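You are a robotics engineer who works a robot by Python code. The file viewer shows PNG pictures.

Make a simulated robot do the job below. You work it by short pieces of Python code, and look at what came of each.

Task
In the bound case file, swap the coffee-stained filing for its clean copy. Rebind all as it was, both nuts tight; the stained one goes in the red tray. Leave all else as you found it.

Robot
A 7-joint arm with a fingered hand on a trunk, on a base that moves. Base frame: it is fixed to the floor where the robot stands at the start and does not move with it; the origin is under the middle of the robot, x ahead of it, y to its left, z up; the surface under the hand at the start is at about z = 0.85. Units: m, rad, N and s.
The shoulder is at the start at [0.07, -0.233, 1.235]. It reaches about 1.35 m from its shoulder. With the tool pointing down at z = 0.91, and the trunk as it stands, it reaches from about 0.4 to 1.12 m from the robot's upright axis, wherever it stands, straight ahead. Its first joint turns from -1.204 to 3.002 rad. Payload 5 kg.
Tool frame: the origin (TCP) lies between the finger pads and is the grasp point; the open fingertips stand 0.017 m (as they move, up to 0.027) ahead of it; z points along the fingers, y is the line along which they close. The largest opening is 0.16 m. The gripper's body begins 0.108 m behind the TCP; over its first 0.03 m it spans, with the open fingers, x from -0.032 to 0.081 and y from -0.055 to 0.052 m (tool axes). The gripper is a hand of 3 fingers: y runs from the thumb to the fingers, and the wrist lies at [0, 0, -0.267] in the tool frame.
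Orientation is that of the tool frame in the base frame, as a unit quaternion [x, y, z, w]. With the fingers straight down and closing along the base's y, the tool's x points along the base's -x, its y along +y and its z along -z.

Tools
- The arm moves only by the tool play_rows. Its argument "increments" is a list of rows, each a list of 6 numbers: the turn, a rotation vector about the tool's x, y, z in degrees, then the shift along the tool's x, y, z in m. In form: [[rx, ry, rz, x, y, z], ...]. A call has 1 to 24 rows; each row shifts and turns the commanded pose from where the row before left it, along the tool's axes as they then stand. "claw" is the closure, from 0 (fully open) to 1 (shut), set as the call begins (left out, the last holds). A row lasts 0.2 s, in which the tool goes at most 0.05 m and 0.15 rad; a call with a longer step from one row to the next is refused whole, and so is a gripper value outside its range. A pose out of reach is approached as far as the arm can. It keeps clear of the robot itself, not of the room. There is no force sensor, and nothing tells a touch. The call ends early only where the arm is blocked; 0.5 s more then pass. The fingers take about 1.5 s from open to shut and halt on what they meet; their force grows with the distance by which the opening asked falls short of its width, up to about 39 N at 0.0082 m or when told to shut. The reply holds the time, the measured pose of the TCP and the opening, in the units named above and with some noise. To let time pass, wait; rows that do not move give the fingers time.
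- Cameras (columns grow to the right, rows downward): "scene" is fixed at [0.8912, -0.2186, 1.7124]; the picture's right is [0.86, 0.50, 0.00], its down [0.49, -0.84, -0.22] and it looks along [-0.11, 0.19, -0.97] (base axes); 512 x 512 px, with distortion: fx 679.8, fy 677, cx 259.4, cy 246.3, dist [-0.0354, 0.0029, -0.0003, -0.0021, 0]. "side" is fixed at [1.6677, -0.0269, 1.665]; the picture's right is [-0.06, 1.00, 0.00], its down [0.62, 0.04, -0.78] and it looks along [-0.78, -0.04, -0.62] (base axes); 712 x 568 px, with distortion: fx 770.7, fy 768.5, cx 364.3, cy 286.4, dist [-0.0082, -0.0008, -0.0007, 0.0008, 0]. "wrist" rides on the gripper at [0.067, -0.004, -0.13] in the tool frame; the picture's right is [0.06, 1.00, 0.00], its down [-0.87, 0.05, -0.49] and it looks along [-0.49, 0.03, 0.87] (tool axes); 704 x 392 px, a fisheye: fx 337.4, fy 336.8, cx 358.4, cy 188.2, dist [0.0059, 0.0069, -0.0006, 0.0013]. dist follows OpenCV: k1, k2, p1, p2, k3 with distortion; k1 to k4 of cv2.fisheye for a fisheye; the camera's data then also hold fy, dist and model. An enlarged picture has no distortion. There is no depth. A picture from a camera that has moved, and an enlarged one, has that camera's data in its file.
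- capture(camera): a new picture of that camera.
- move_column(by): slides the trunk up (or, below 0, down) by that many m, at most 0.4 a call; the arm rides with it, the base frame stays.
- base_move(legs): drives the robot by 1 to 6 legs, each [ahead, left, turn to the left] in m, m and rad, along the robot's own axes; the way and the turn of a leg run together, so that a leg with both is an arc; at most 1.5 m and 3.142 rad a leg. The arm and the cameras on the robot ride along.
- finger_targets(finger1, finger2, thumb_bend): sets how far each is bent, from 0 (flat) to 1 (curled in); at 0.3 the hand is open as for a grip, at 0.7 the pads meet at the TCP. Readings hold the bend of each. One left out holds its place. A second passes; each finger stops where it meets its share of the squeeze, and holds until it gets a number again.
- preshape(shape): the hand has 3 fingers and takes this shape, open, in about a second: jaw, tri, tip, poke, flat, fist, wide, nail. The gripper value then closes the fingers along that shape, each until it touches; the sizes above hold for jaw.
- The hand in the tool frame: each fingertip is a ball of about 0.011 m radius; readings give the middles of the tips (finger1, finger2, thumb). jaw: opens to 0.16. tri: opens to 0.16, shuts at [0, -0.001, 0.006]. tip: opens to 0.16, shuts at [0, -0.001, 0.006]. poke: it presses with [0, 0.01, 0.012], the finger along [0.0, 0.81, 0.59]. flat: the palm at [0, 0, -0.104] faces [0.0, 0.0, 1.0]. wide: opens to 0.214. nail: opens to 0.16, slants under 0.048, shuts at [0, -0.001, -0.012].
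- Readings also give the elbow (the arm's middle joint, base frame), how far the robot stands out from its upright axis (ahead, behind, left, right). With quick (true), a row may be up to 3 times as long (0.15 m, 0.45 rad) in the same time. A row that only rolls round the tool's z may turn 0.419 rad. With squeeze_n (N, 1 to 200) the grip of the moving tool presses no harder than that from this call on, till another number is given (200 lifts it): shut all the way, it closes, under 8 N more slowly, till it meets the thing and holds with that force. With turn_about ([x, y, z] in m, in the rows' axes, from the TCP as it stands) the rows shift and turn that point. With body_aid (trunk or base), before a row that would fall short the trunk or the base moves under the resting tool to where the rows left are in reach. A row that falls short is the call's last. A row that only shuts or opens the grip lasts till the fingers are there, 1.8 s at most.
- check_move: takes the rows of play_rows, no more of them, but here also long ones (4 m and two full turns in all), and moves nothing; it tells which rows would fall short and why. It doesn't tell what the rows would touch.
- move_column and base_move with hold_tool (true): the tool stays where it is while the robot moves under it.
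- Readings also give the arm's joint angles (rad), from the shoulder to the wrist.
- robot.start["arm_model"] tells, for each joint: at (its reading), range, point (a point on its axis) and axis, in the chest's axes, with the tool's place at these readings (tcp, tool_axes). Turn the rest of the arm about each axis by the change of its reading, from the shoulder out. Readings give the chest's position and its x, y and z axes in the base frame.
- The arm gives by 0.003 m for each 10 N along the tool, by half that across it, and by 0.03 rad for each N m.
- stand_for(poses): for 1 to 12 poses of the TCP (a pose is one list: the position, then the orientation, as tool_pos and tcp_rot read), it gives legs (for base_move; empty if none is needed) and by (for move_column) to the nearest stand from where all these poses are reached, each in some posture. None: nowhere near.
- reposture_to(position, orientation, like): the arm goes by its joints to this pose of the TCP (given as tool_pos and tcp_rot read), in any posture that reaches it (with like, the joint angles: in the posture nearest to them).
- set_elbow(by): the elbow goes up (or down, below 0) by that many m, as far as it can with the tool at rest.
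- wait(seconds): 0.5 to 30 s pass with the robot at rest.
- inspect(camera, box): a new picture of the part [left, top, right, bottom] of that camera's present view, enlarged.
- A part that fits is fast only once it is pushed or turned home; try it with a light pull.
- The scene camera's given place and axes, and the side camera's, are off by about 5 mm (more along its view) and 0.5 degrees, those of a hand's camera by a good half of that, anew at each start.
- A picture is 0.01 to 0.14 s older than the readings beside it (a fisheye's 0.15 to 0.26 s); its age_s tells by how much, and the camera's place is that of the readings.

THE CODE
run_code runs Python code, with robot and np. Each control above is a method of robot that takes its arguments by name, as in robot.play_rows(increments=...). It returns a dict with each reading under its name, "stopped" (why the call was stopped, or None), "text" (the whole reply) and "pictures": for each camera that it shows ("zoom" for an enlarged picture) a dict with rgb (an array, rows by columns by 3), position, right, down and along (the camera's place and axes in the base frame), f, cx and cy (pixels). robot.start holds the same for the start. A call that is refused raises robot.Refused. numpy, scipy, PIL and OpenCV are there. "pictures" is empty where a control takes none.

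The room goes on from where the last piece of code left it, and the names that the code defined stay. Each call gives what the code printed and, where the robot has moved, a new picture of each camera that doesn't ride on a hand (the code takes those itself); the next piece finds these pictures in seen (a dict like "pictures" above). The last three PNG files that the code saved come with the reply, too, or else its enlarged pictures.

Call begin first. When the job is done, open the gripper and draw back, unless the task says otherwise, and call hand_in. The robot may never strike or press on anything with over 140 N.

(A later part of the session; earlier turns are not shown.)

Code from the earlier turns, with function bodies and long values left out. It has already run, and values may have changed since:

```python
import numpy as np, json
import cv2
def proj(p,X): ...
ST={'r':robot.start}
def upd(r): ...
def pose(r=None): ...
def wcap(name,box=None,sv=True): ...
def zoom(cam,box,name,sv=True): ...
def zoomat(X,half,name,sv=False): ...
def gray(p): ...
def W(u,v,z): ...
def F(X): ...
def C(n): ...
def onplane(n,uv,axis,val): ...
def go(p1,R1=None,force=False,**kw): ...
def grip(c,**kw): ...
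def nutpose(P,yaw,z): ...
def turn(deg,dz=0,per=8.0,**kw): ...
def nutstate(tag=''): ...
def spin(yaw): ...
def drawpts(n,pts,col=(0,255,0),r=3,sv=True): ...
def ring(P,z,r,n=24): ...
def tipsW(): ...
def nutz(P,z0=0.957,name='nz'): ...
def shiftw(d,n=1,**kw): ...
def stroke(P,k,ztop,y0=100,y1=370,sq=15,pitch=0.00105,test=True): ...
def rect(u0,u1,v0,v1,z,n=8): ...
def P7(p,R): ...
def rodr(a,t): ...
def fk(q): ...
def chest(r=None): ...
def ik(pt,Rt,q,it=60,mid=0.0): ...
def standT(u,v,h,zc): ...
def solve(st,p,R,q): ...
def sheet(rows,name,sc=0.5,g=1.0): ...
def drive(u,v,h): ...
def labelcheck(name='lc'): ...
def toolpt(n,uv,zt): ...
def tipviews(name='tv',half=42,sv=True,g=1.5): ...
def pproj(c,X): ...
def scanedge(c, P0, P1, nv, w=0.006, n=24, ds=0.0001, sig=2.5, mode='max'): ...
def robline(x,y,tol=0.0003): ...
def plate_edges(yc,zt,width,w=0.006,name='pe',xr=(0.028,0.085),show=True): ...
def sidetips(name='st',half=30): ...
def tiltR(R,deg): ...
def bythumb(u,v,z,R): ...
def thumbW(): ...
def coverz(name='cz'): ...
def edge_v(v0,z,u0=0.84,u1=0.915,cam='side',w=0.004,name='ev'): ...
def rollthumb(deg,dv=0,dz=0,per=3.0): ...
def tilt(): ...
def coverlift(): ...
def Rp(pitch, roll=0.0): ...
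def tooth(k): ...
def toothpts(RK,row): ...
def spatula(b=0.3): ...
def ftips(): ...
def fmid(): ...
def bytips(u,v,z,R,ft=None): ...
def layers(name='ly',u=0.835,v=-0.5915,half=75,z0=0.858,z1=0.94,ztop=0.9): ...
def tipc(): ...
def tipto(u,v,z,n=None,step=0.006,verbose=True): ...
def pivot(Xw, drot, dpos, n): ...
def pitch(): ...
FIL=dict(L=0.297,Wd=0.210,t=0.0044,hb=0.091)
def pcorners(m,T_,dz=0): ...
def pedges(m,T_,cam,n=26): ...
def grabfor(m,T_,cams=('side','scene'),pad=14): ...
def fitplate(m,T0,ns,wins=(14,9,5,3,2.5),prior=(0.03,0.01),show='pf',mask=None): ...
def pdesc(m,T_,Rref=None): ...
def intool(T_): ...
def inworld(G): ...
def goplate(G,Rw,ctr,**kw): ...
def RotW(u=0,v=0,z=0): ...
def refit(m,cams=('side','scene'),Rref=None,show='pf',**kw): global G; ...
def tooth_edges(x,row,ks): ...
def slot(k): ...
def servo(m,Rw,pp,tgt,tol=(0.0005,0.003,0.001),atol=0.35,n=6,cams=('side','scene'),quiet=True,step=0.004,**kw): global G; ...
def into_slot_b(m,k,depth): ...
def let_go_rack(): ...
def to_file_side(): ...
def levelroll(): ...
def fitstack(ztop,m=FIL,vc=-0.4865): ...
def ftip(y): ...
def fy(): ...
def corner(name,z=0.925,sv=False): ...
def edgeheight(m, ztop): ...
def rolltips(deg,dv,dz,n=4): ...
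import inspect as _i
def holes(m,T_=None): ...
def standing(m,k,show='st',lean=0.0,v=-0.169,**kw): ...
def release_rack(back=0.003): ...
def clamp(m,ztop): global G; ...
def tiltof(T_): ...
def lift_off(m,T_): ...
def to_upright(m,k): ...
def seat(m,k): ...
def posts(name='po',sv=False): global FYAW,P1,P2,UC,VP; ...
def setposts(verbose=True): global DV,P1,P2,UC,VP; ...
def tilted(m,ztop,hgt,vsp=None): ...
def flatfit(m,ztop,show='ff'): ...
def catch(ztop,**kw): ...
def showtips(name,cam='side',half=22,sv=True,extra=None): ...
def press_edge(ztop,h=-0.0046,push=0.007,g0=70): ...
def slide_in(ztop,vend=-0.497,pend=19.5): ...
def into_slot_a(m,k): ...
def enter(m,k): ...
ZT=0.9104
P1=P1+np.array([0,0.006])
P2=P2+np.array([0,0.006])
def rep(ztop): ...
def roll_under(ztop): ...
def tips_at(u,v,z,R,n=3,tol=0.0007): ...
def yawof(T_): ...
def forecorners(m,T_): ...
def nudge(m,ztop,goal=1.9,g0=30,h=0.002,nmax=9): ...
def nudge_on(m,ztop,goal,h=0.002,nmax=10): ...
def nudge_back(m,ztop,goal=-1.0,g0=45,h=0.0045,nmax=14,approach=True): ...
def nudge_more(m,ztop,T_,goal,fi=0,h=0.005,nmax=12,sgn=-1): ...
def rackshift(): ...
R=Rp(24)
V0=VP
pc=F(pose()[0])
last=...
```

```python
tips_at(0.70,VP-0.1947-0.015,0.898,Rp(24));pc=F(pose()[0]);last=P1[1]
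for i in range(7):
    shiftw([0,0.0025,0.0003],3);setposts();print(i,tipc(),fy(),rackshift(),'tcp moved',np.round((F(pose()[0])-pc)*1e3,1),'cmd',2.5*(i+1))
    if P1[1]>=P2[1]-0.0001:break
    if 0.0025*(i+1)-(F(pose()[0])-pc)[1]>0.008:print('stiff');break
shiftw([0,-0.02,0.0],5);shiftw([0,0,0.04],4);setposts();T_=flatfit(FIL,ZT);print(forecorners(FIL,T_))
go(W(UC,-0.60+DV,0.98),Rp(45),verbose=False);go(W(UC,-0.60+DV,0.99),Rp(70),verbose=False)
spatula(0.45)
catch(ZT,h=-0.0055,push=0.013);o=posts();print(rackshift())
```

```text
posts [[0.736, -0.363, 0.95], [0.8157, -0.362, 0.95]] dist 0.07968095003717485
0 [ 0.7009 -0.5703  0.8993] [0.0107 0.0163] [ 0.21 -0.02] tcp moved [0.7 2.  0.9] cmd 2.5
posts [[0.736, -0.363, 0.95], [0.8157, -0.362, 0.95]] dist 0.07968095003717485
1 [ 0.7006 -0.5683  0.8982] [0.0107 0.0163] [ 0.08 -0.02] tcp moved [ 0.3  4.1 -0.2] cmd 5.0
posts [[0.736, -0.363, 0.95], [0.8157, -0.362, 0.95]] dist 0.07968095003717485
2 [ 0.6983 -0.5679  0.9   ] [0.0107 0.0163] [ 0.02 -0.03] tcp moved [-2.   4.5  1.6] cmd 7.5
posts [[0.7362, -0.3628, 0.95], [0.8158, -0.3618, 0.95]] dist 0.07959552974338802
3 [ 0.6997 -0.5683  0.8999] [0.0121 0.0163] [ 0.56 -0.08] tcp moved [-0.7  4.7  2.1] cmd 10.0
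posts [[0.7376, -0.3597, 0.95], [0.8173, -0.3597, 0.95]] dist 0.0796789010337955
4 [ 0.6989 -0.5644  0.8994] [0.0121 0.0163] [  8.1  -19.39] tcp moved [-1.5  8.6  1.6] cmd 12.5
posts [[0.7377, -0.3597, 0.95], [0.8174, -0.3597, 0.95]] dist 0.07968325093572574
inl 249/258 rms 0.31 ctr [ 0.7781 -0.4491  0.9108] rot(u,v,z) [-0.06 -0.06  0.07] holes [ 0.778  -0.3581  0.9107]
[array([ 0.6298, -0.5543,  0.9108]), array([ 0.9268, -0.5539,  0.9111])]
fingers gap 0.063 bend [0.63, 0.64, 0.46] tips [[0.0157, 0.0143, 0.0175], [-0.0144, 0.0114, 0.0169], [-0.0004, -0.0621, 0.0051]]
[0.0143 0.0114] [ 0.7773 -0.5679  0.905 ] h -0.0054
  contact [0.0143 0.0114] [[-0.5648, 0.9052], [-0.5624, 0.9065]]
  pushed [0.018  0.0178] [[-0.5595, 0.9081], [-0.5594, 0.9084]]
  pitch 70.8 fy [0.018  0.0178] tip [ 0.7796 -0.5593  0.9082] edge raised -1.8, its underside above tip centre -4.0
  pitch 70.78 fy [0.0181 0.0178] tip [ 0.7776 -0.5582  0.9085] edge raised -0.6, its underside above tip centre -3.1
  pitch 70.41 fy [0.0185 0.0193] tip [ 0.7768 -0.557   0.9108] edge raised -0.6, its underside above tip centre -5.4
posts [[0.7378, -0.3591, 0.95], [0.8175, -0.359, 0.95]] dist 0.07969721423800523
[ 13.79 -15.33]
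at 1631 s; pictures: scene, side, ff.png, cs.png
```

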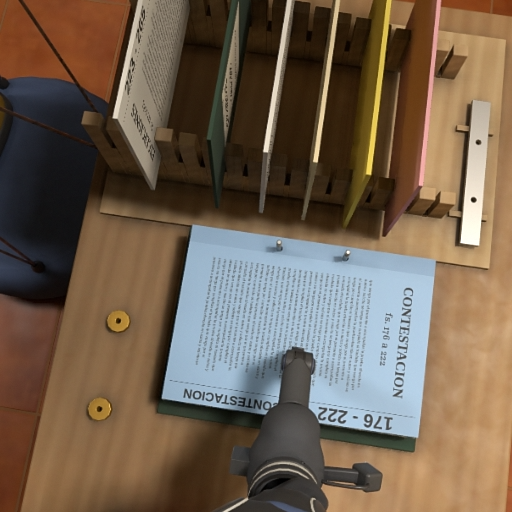

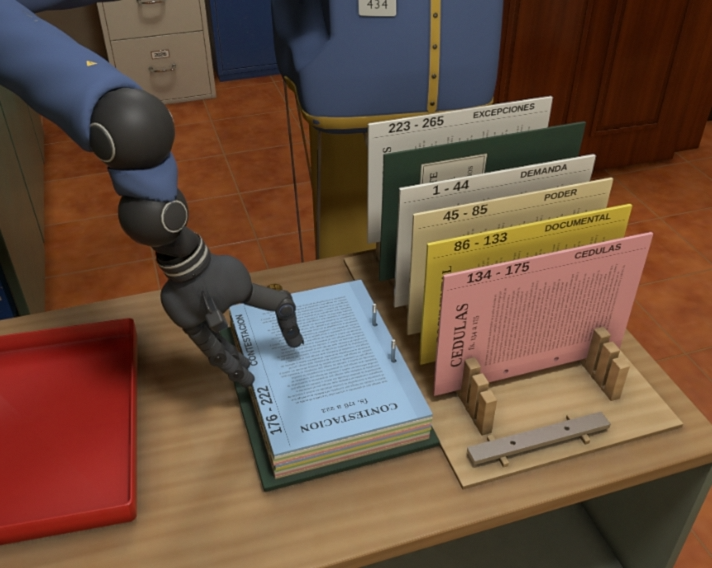

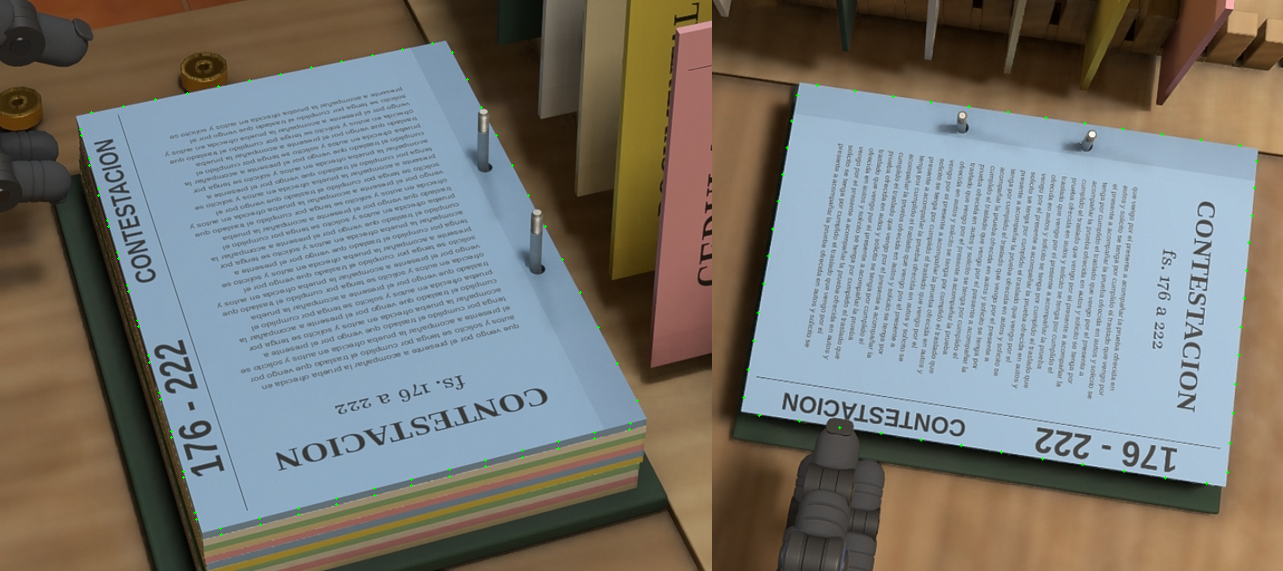

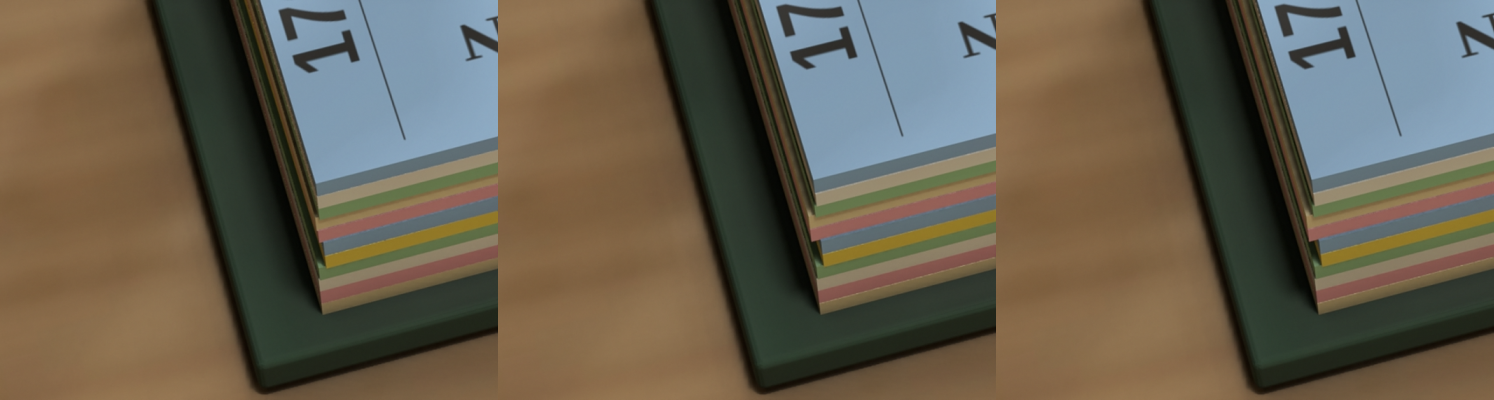

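```python
setposts()
cc=proj(C('D0'),W(*tipc()))[0];box=[cc[0]-26,cc[1]-22,cc[0]+30,cc[1]+24]
def snap(n): zoom('side',box,n,False);print(n,F(pose()[0]),tipc(),pitch(),fy(),ST['r']['joint angles'])
snap('s0');shiftw([0,0,0.003],3);snap('s1');rep(ZT);shiftw([0,0,0.003],3);snap('s2');rep(ZT)
sheet([['s0','s1','s2']],'ss',0.7,g=1.7);corner('c0',z=ZT,sv=True);o=posts()
```

```text
posts [[0.7378, -0.3591, 0.95], [0.8175, -0.359, 0.95]] dist 0.07969721423800523
s0 [ 0.7765 -0.5456  0.9351] [ 0.7768 -0.557   0.9108] 70.41 [0.0185 0.0193] [1.808, 0.983, -1.915, 1.803, -1.183, 0.354, -2.459]
s1 [ 0.7759 -0.5474  0.9377] [ 0.7761 -0.5588  0.9134] 70.37 [0.0185 0.0193] [1.81, 0.984, -1.913, 1.801, -1.185, 0.358, -2.459]
  pitch 70.37 fy [0.0185 0.0193] tip [ 0.7761 -0.5588  0.9134] edge raised 1.4, its underside above tip centre -6.0
s2 [ 0.7762 -0.5448  0.94  ] [ 0.7764 -0.5528  0.9181] 70.2 [0.015  0.0151] [1.812, 0.984, -1.911, 1.803, -1.189, 0.363, -2.459]
  pitch 70.2 fy [0.015  0.0151] tip [ 0.7764 -0.5528  0.9181] edge raised -0.6, its underside above tip centre -12.7
posts [[0.7378, -0.3591, 0.95], [0.8175, -0.359, 0.95]] dist 0.07964388428148989
at 1634 s; pictures: scene, side, ss.png, c0.png
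```

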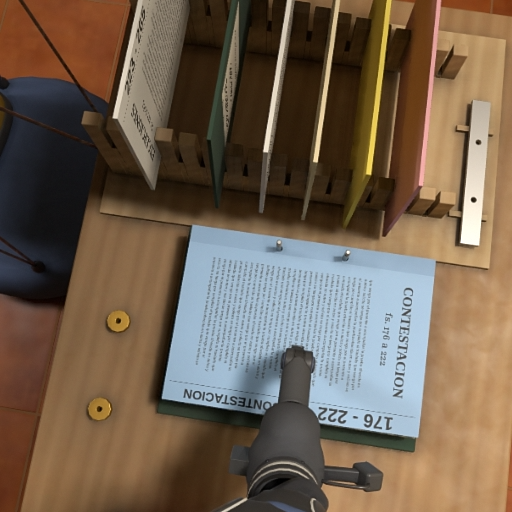

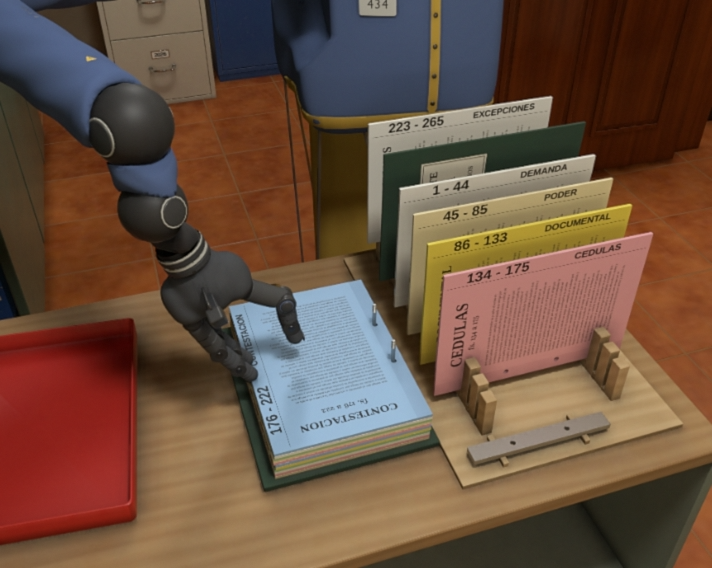

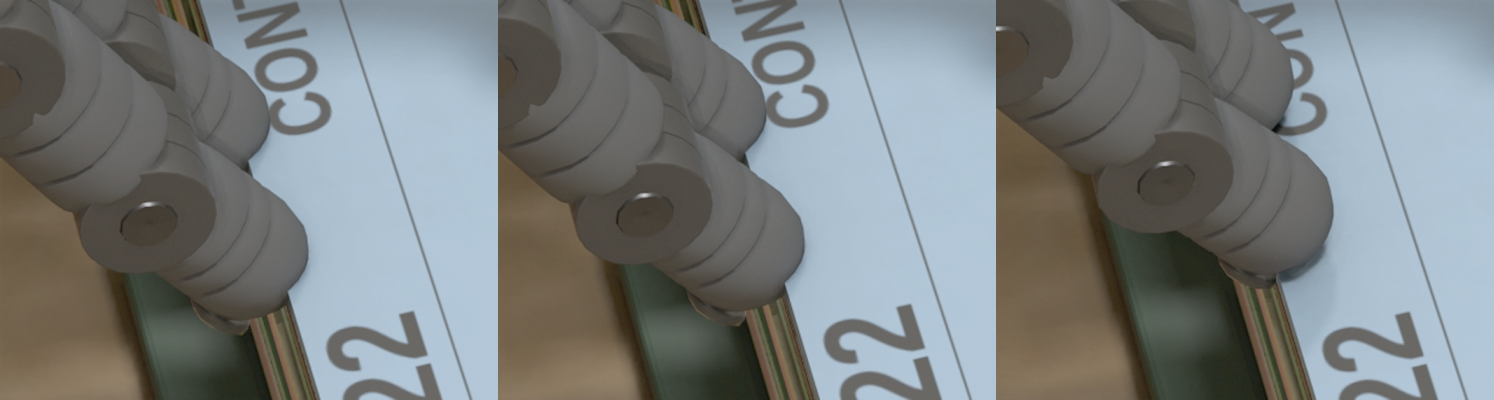

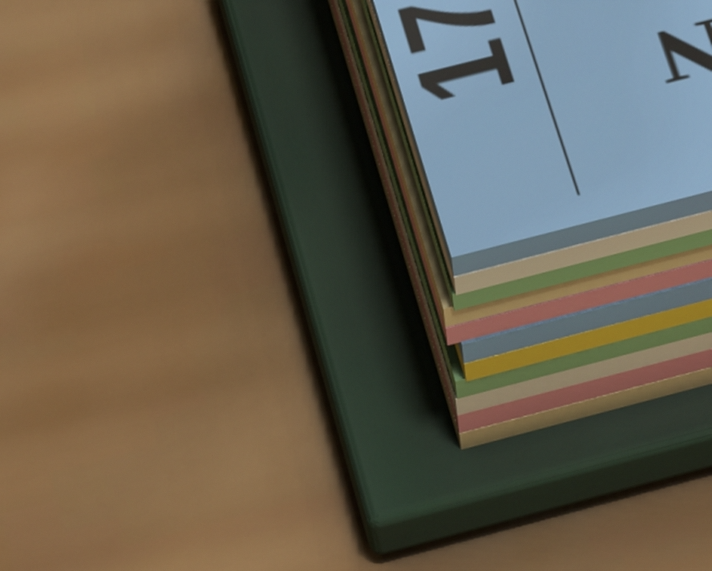

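```python
def corner(name,z=0.925,sv=False):
    c=proj(C('D0'),W(0.922,-0.585+DV,z))[0];return zoom('side',[c[0]-30,c[1]-36,c[0]+60,c[1]+36],name,sv)
shiftw([0,-0.004,0.006],3);shiftw([0,-0.022,0.015],4)
spatula(0.45);setposts()
catch(ZT,h=-0.009,push=0.009);o=posts()
```

```text
fingers gap 0.0639 bend [0.63, 0.62, 0.45] tips [[0.0151, 0.0126, 0.0177], [-0.0152, 0.0159, 0.0184], [0.0002, -0.0635, 0.0052]]
posts [[0.7378, -0.3591, 0.95], [0.8175, -0.359, 0.95]] dist 0.07964388428148989
[0.0126 0.0159] [ 0.779  -0.5678  0.9026] h -0.0078
  contact [0.0137 0.0159] [[-0.5638, 0.9017], [-0.5657, 0.9005]]
  pushed [0.0193 0.0194] [[-0.5623, 0.902], [-0.562, 0.9012]]
  pitch 70.56 fy [0.0193 0.0194] tip [ 0.7785 -0.5621  0.9016] edge raised -1.0, its underside above tip centre 3.4
  pitch 70.71 fy [0.0169 0.0182] tip [ 0.7782 -0.5612  0.9067] edge raised -1.4, its underside above tip centre -2.1
  pitch 70.54 fy [0.0173 0.018 ] tip [ 0.777  -0.5592  0.9107] edge raised -1.0, its underside above tip centre -5.7
posts [[0.7378, -0.359, 0.95], [0.8175, -0.3589, 0.95]] dist 0.07964594345479305
at 1660 s; pictures: scene, side, cs.png
```

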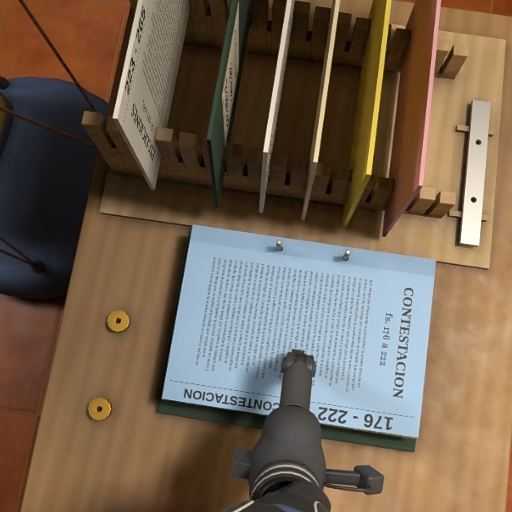

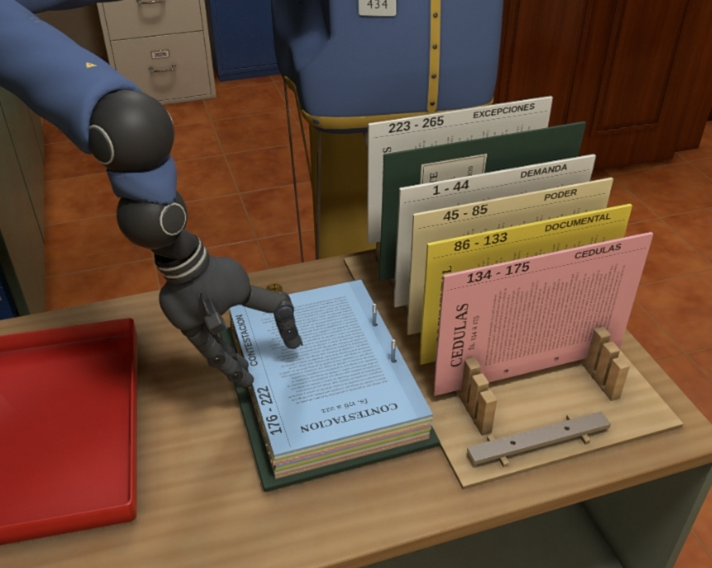

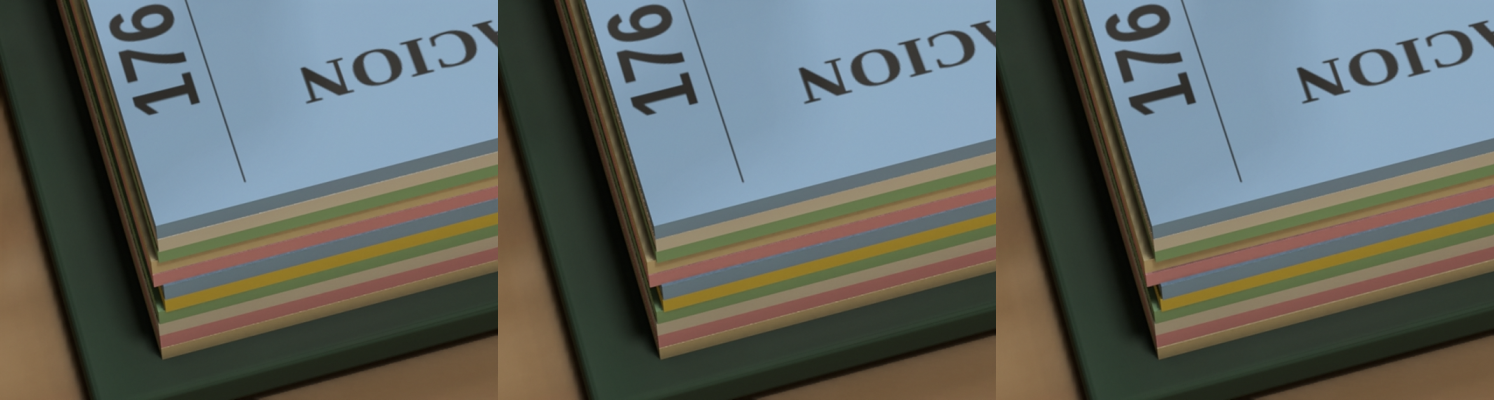

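```python
def catch2(ztop,h=-0.0075,dl=0.008,g0=70):
    press_edge(ztop,h=h,push=0.004,g0=g0)
    y0=ST['fy0'];P0=VP
    for i in range(7):
        d=fy().mean()-y0
        if d>=dl:break
        c=tipc();shiftw([0,0.002,float(np.clip(0.3*(ztop+h-c[2]),-0.0006,0.0006))],2);print('  push',round(fy().mean()-y0,4),tipc())
    o=posts();corner('c0',z=ztop);e0=rep(ztop);hs=[]
    for i in range(7):
        d=fy().mean()-y0
        shiftw([0,0.001 if d<dl-0.001 else 0.0002,0.002],2);e=rep(ztop);hs.append(e)
        if i==1:corner('c1',z=ztop)
        if e-e0>0.005 or ST['s']<-0.0045:break
    corner('c2',z=ztop);sheet([['c0','c1','c2']],'cs',0.7);o=posts();return e-e0
_pe=_i.getsource(press_edge).replace("c=np.mean(cs,0);","c=np.mean(cs,0);ST['fy0']=fy().mean();");exec(_pe)
shiftw([0,-0.02,0.002],5);shiftw([0,0,0.015],3)
spatula(0.45);setposts()
print(catch2(ZT))
```

```text
fingers gap 0.0594 bend [0.64, 0.64, 0.47] tips [[0.0155, 0.0115, 0.017], [-0.0152, 0.0114, 0.0179], [0.0007, -0.0596, 0.0042]]
posts [[0.7378, -0.359, 0.95], [0.8175, -0.3589, 0.95]] dist 0.07964594345479305
[0.0115 0.0114] [ 0.7772 -0.5681  0.9033] h -0.0071
  contact [0.0115 0.0122] [[-0.5632, 0.9033], [-0.5636, 0.9026]]
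  pushed [0.0137 0.0134] [[-0.5625, 0.9039], [-0.5612, 0.9015]]
  push 0.0034 [ 0.7787 -0.5616  0.9036]
  push 0.0036 [ 0.779  -0.5612  0.9054]
  push 0.0046 [ 0.7787 -0.563   0.9052]
  push 0.0061 [ 0.7778 -0.5622  0.905 ]
  push 0.0069 [ 0.7788 -0.5608  0.9051]
  push 0.007 [ 0.7791 -0.5609  0.906 ]
  push 0.0068 [ 0.7789 -0.5596  0.906 ]
posts [[0.7379, -0.3588, 0.95], [0.8174, -0.3586, 0.95]] dist 0.07955009441659672
  pitch 70.97 fy [0.0182 0.0183] tip [ 0.7789 -0.5595  0.9059] edge raised -1.8, its underside above tip centre -1.7
STOPPED: the arm was blocked; the commanded pose is now the measured one
  pitch 71.31 fy [0.0159 0.0165] tip [ 0.7814 -0.5575  0.9093] edge raised -1.0, its underside above tip centre -4.3
  pitch 71.46 fy [0.017  0.0165] tip [ 0.7793 -0.5579  0.9097] edge raised -0.6, its underside above tip centre -4.3
  pitch 71.45 fy [0.0178 0.0178] tip [ 0.7807 -0.5571  0.9123] edge raised -0.6, its underside above tip centre -6.9
posts [[0.7379, -0.3587, 0.95], [0.8175, -0.3586, 0.95]] dist 0.079651892878253
0.0012000000000000005
at 1703 s; pictures: scene, side, cs.png
```

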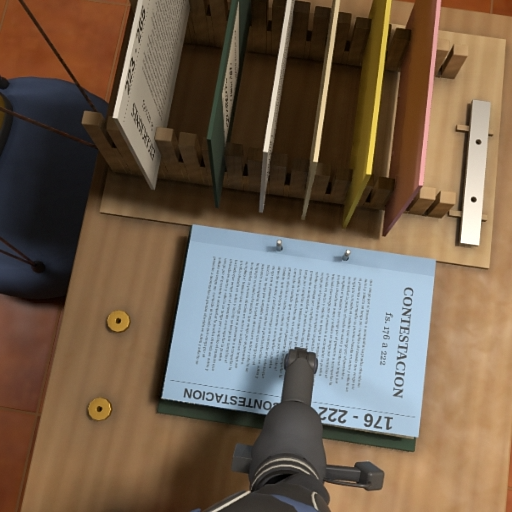

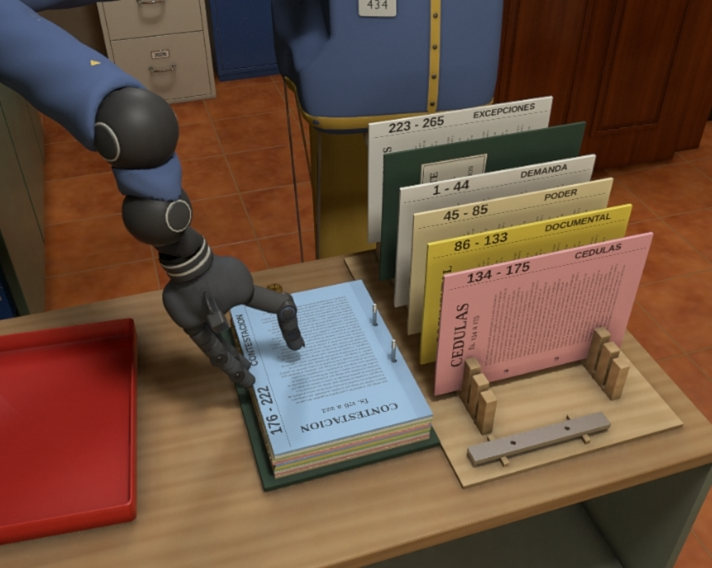

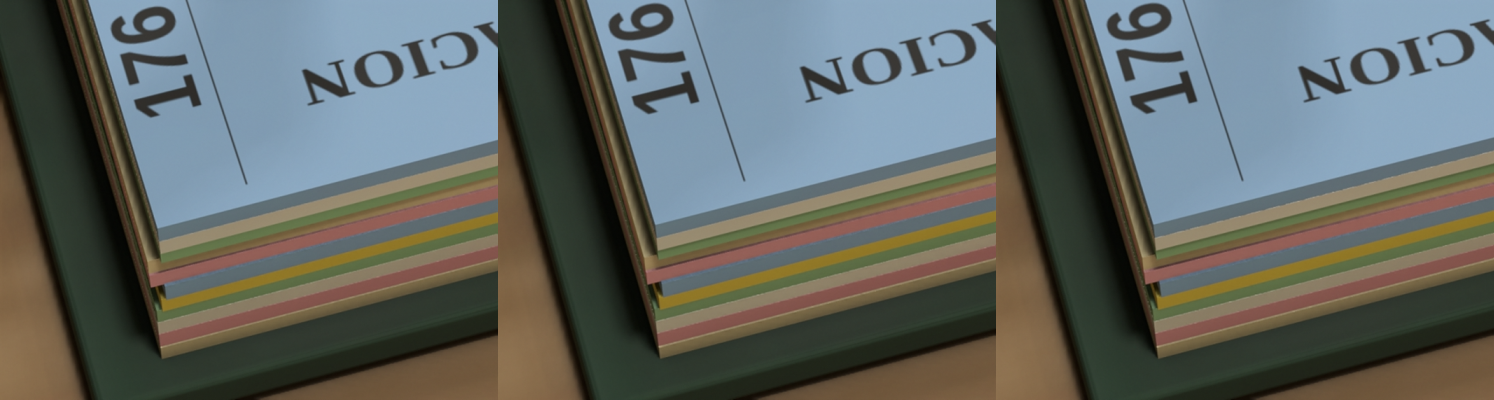

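```python
shiftw([0,-0.006,0.003],3);shiftw([0,-0.02,0.02],4)
setposts();spatula(0.45)
def square_up(z,lagmax=0.0048):
    R=Rp(26);ve=VP-0.1947
    go(bytips(UC,ve-0.03,z+0.03,R,fmid()),R,verbose=False);tips_at(UC,ve-0.015,z,R);pc=F(pose()[0]);V0=VP
    for i in range(8):
        shiftw([0,0.002,0.0002],2);o=posts();lag=0.002*(i+1)-(F(pose()[0])-pc)[1];print(i,tipc(),fy(),'lag',round(lag,4))
        if lag>lagmax or o[0][1]-P1[1]>0.0006:break
    shiftw([0,-0.018,0],4)
square_up(0.900)
setposts();T_=flatfit(FIL,ZT,show=None);print(forecorners(FIL,T_))
corner('c0',z=ZT,sv=True)
c=proj(C('D0'),W(0.63,-0.595+DV,0.9))[0];zoom('side',[c[0]-25,c[1]-20,c[0]+35,c[1]+30],'z1',True)
```

```text
posts [[0.7379, -0.3587, 0.95], [0.8175, -0.3586, 0.95]] dist 0.079651892878253
fingers gap 0.0543 bend [0.66, 0.61, 0.46] tips [[0.0152, 0.0053, 0.016], [-0.0148, 0.0185, 0.0185], [-0.0003, -0.0626, 0.005]]
posts [[0.7378, -0.3587, 0.95], [0.8175, -0.3586, 0.95]] dist 0.0797445902865716
0 [ 0.7794 -0.5672  0.9014] [0.0043 0.0185] lag 0.0006
posts [[0.7378, -0.3587, 0.95], [0.8175, -0.3586, 0.95]] dist 0.0797445902865716
1 [ 0.7791 -0.5641  0.902 ] [0.0043 0.0185] lag -0.0005
posts [[0.7379, -0.3576, 0.95], [0.8176, -0.3575, 0.95]] dist 0.07966652860519004
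2 [ 0.7789 -0.5624  0.9032] [0.0043 0.0185] lag -0.0002
posts [[0.7379, -0.3575, 0.95], [0.8177, -0.3574, 0.95]] dist 0.07975735401441439
inl 245/253 rms 0.28 ctr [ 0.7787 -0.4469  0.9108] rot(u,v,z) [-0.12 -0.07  0.19] holes [ 0.7784 -0.3559  0.9106]
[array([ 0.6305, -0.5524,  0.9108]), array([ 0.9275, -0.5514,  0.9112])]
at 1723 s; pictures: scene, side, c0.png, z1.png
```

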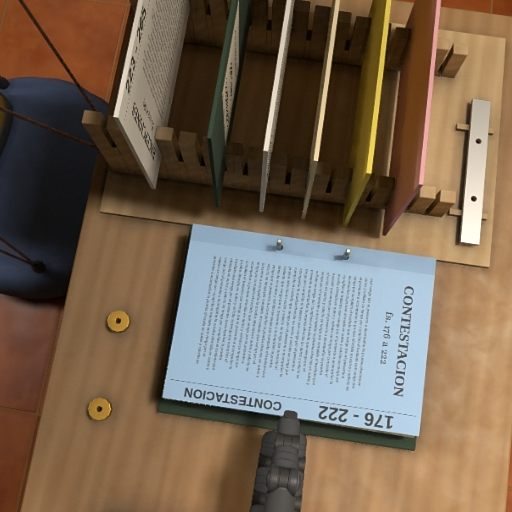

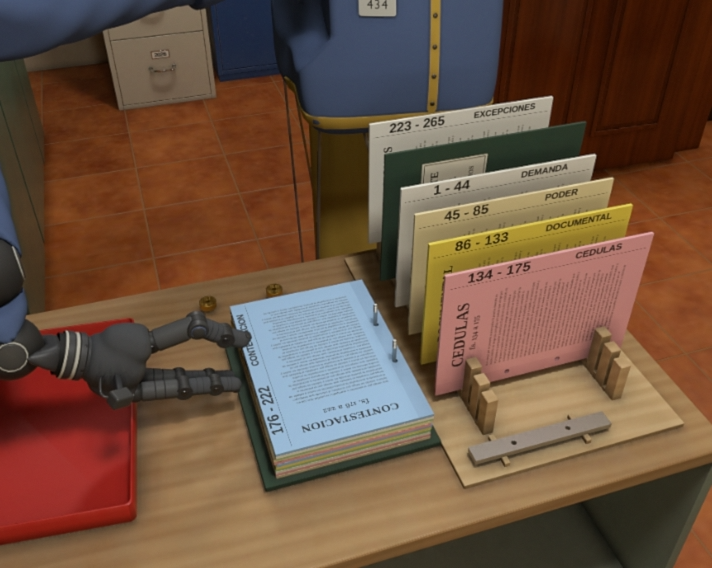

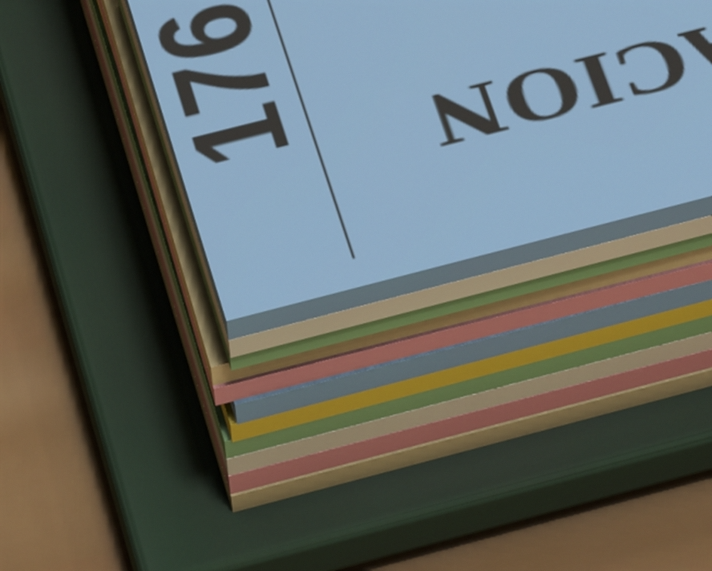

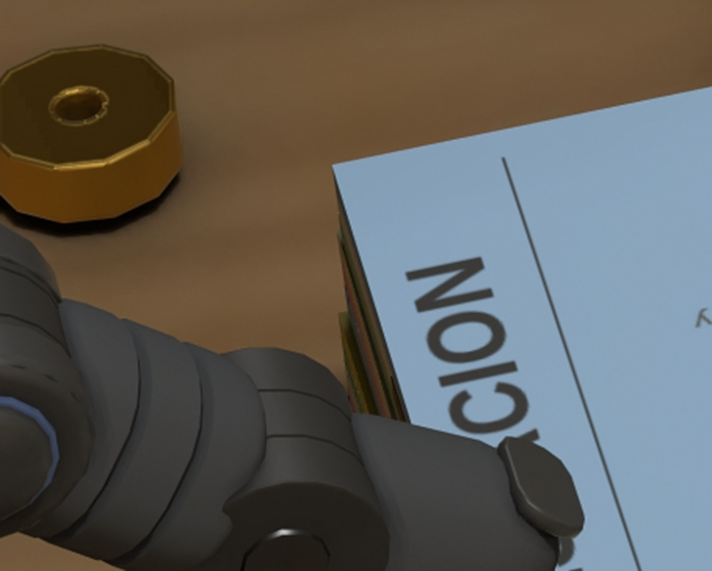

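```python
def trackfit(m,T0,show='ff'):
    T_,info=fitplate(m,T0,grabfor(m,T0),show=show,wins=(10,6,4,3,2.5));print('   ',info,'yaw',round(yawof(T_),2),'corners',forecorners(m,T_),'holes',F(T_[1]+T_[0]@[0,m['hb'],0]));return T_
def views(ztop):
    corner('c0',z=ztop)
    c=proj(C('D0'),W(0.635,-0.59+DV,ztop-0.005))[0];zoom('side',[c[0]-30,c[1]-24,c[0]+30,c[1]+24],'c1',False)
    sheet([['c0','c1']],'cs',1.0,g=1.4)
shiftw([0,-0.005,0.07],5);fc=forecorners(FIL,T_)
RN=RotW(z=-90)@Rp(80)
go(W(0.66,-0.58,1.02),Rp(70),verbose=False)
go(bytips(fc[0][0]-0.02,fc[0][1]+0.027,ZT+0.05,RN,fmid()),RN);spatula(0.40)
tips_at(fc[0][0]-0.013,fc[0][1]+0.027,ZT+0.004,RN);print(ftips())
shiftw([0.009,0,0.0008],4);print(ftips(),fy());T_=trackfit(FIL,T_);o=posts();views(ZT)
```

```text
t 1730.7 at [ 0.6202 -0.526   0.9803] err [-1.4  0.6 -1.3] deg [-0.05 -0.33  0.09] q [2.072, 1.077, -2.049, 2.368, -1.309, -0.016, -0.485] gap 0.054
fingers gap 0.0639 bend [0.67, 0.62, 0.42] tips [[0.0147, 0.0047, 0.0157], [-0.0152, 0.0149, 0.0183], [-0.0005, -0.0728, 0.0057]]
[[ 0.6225 -0.5398  0.9165]
 [ 0.613  -0.5099  0.9122]
 [ 0.6971 -0.5249  0.9398]]
[[ 0.631  -0.5403  0.9166]
 [ 0.6215 -0.5104  0.9123]
 [ 0.7056 -0.5255  0.9399]] [0.0047 0.0149]
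    inl 237/253 rms 0.28 yaw 0.54 corners [array([ 0.6317, -0.5535,  0.9107]), array([ 0.9287, -0.5507,  0.911 ])] holes [ 0.7784 -0.3561  0.9106]
posts [[0.7379, -0.3575, 0.95], [0.8177, -0.3574, 0.95]] dist 0.0797560437432526
at 1741 s; pictures: scene, side, ff.png, cs.png
```

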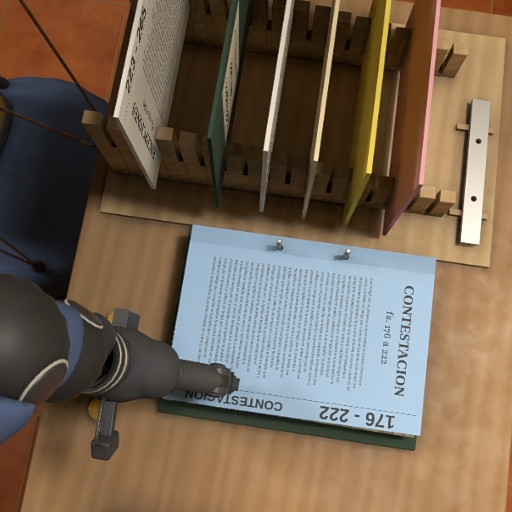

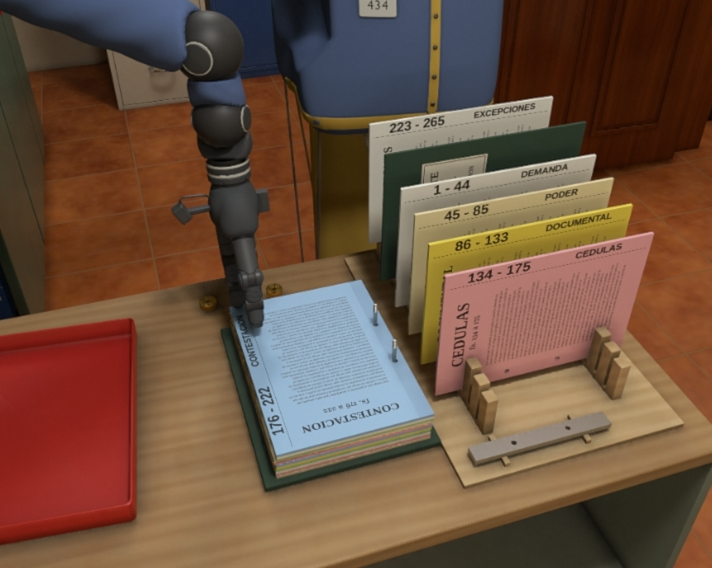

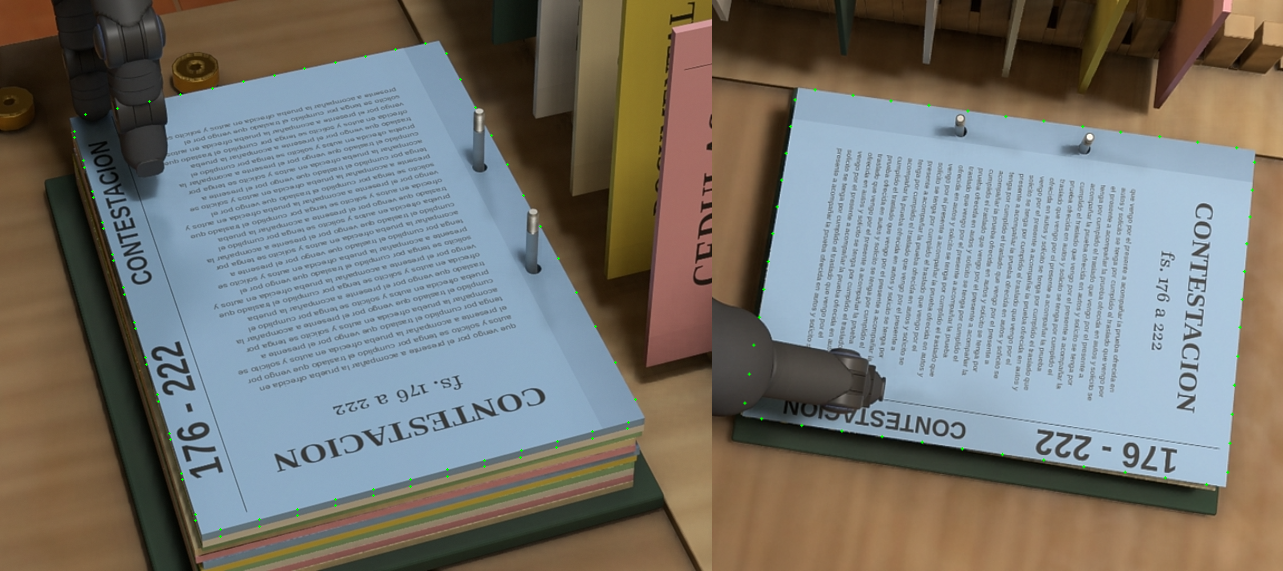

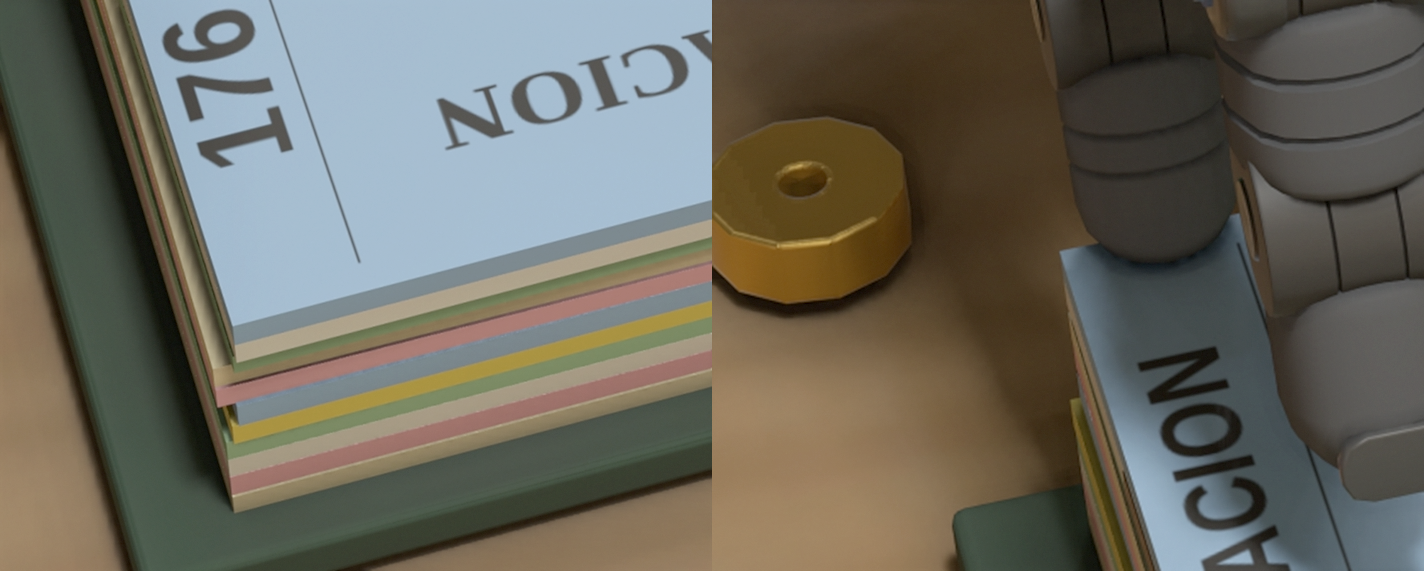

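```python
def spat2(b=0.45,tol=0.003,n=7):
    for i in range(n):
        if i%2==1:upd(robot.preshape(shape='poke' if False else 'jaw')) if False else None
        upd(robot.preshape(shape='flat'));upd(robot.finger_targets(thumb_bend=b));upd(robot.wait(seconds=1.0));y=fy();print('  fingers',y)
        if abs(y[0]-y[1])<tol:break
shiftw([-0.004,0,0.006],2);shiftw([-0.016,0,0.03],4)
spat2(0.40)
```

```text
fingers [0.0019 0.0155]
  fingers [0.01   0.0121]
at 1751 s; pictures: scene, side
```

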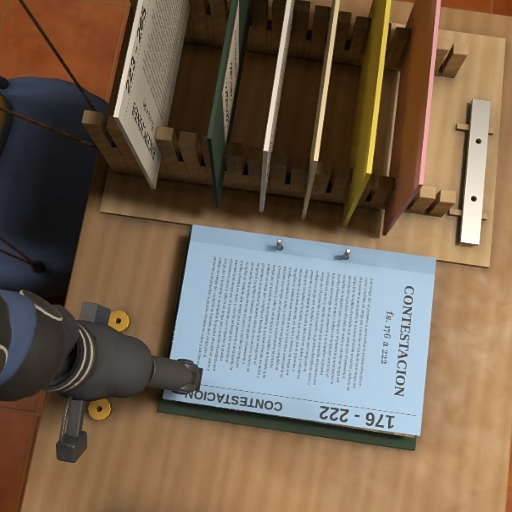

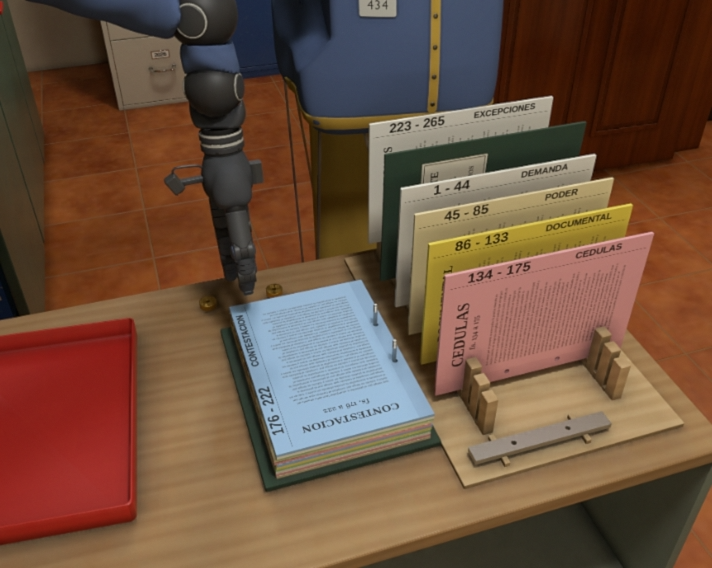

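```python
fc=forecorners(FIL,T_)
tips_at(fc[0][0]-0.016,fc[0][1]+0.027,ZT+0.0005,RN,n=2);shiftw([0.002,0,0.002],2);print(ftips())
shiftw([0.010,0,0.0005],4);print(ftips(),fy());T_=trackfit(FIL,T_);o=posts();views(ZT)
```

```text
[[ 0.619  -0.5408  0.912 ]
 [ 0.6167 -0.5104  0.912 ]
 [ 0.6981 -0.5253  0.9387]]
[[ 0.6296 -0.5412  0.914 ]
 [ 0.6273 -0.5108  0.9139]
 [ 0.7088 -0.5256  0.9405]] [0.01   0.0121]
    inl 234/253 rms 0.30 yaw 1.61 corners [array([ 0.6354, -0.5569,  0.9105]), array([ 0.9323, -0.5486,  0.9108])] holes [ 0.7784 -0.3568  0.9106]
posts [[0.7379, -0.3575, 0.95], [0.8177, -0.3574, 0.95]] dist 0.0797560437432526
at 1757 s; pictures: scene, side, ff.png, cs.png
```

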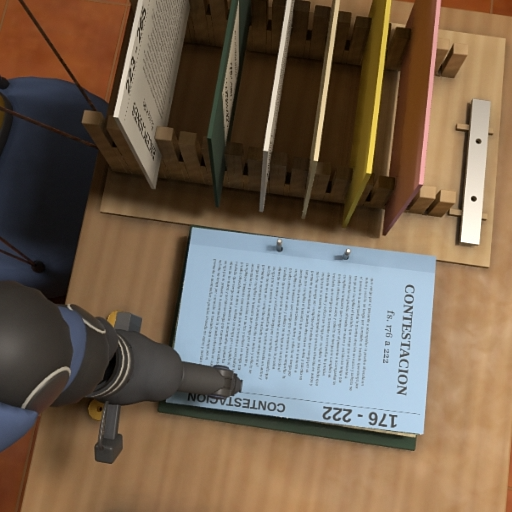

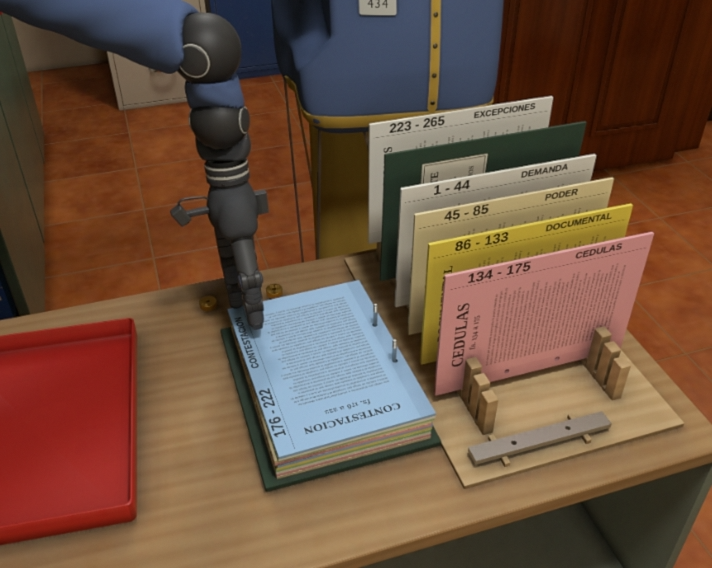

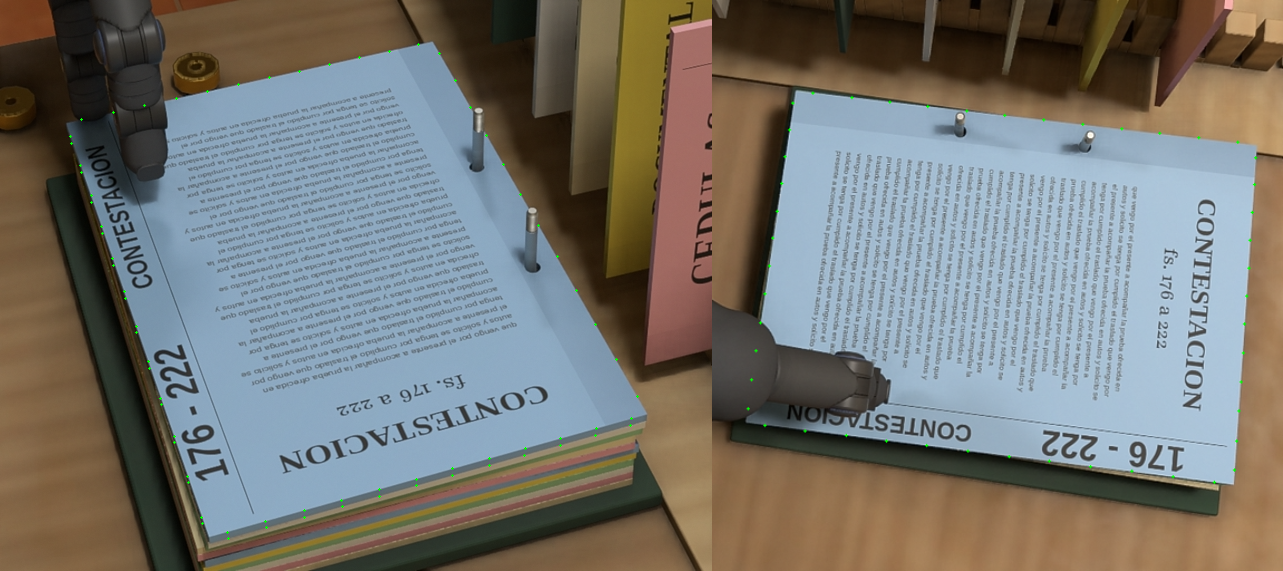

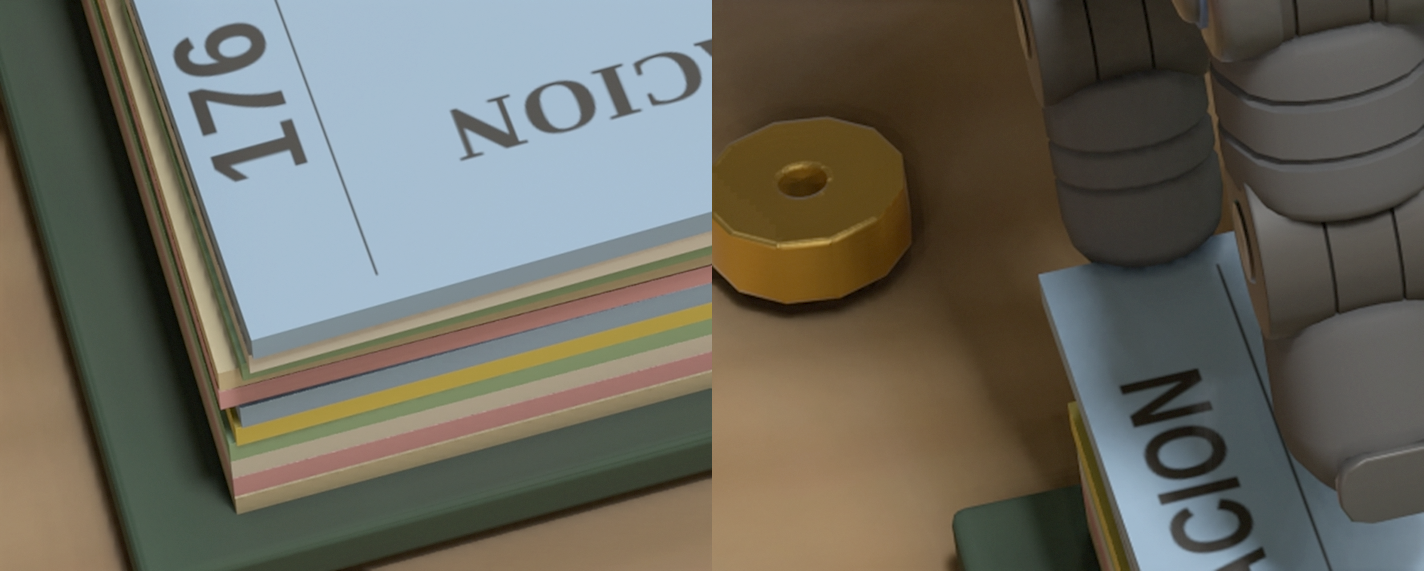

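```python
shiftw([-0.012,0,0.004],3);shiftw([0,0,0.06],4)
go(W(0.66,-0.58,1.02),Rp(70),verbose=False)
T_=trackfit(FIL,T_,show=None);fc=forecorners(FIL,T_)
R=Rp(30);go(bytips(fc[0][0]+0.05,fc[0][1]-0.045,ZT+0.03,R,fmid()),R,verbose=False)
go(bytips(fc[0][0]+0.05,fc[0][1]-0.045,ZT-0.008,R,fmid()),R,verbose=False)
wcap('w');zoomat(W(fc[0][0],fc[0][1],ZT-0.012),35,'wz',True);views(ZT)
```

```text
inl 238/255 rms 0.31 yaw 1.6 corners [array([ 0.6354, -0.5569,  0.9108]), array([ 0.9323, -0.5486,  0.911 ])] holes [ 0.7784 -0.3568  0.9106]
at 1768 s; pictures: scene, side, w.png, wz.png, cs.png
```

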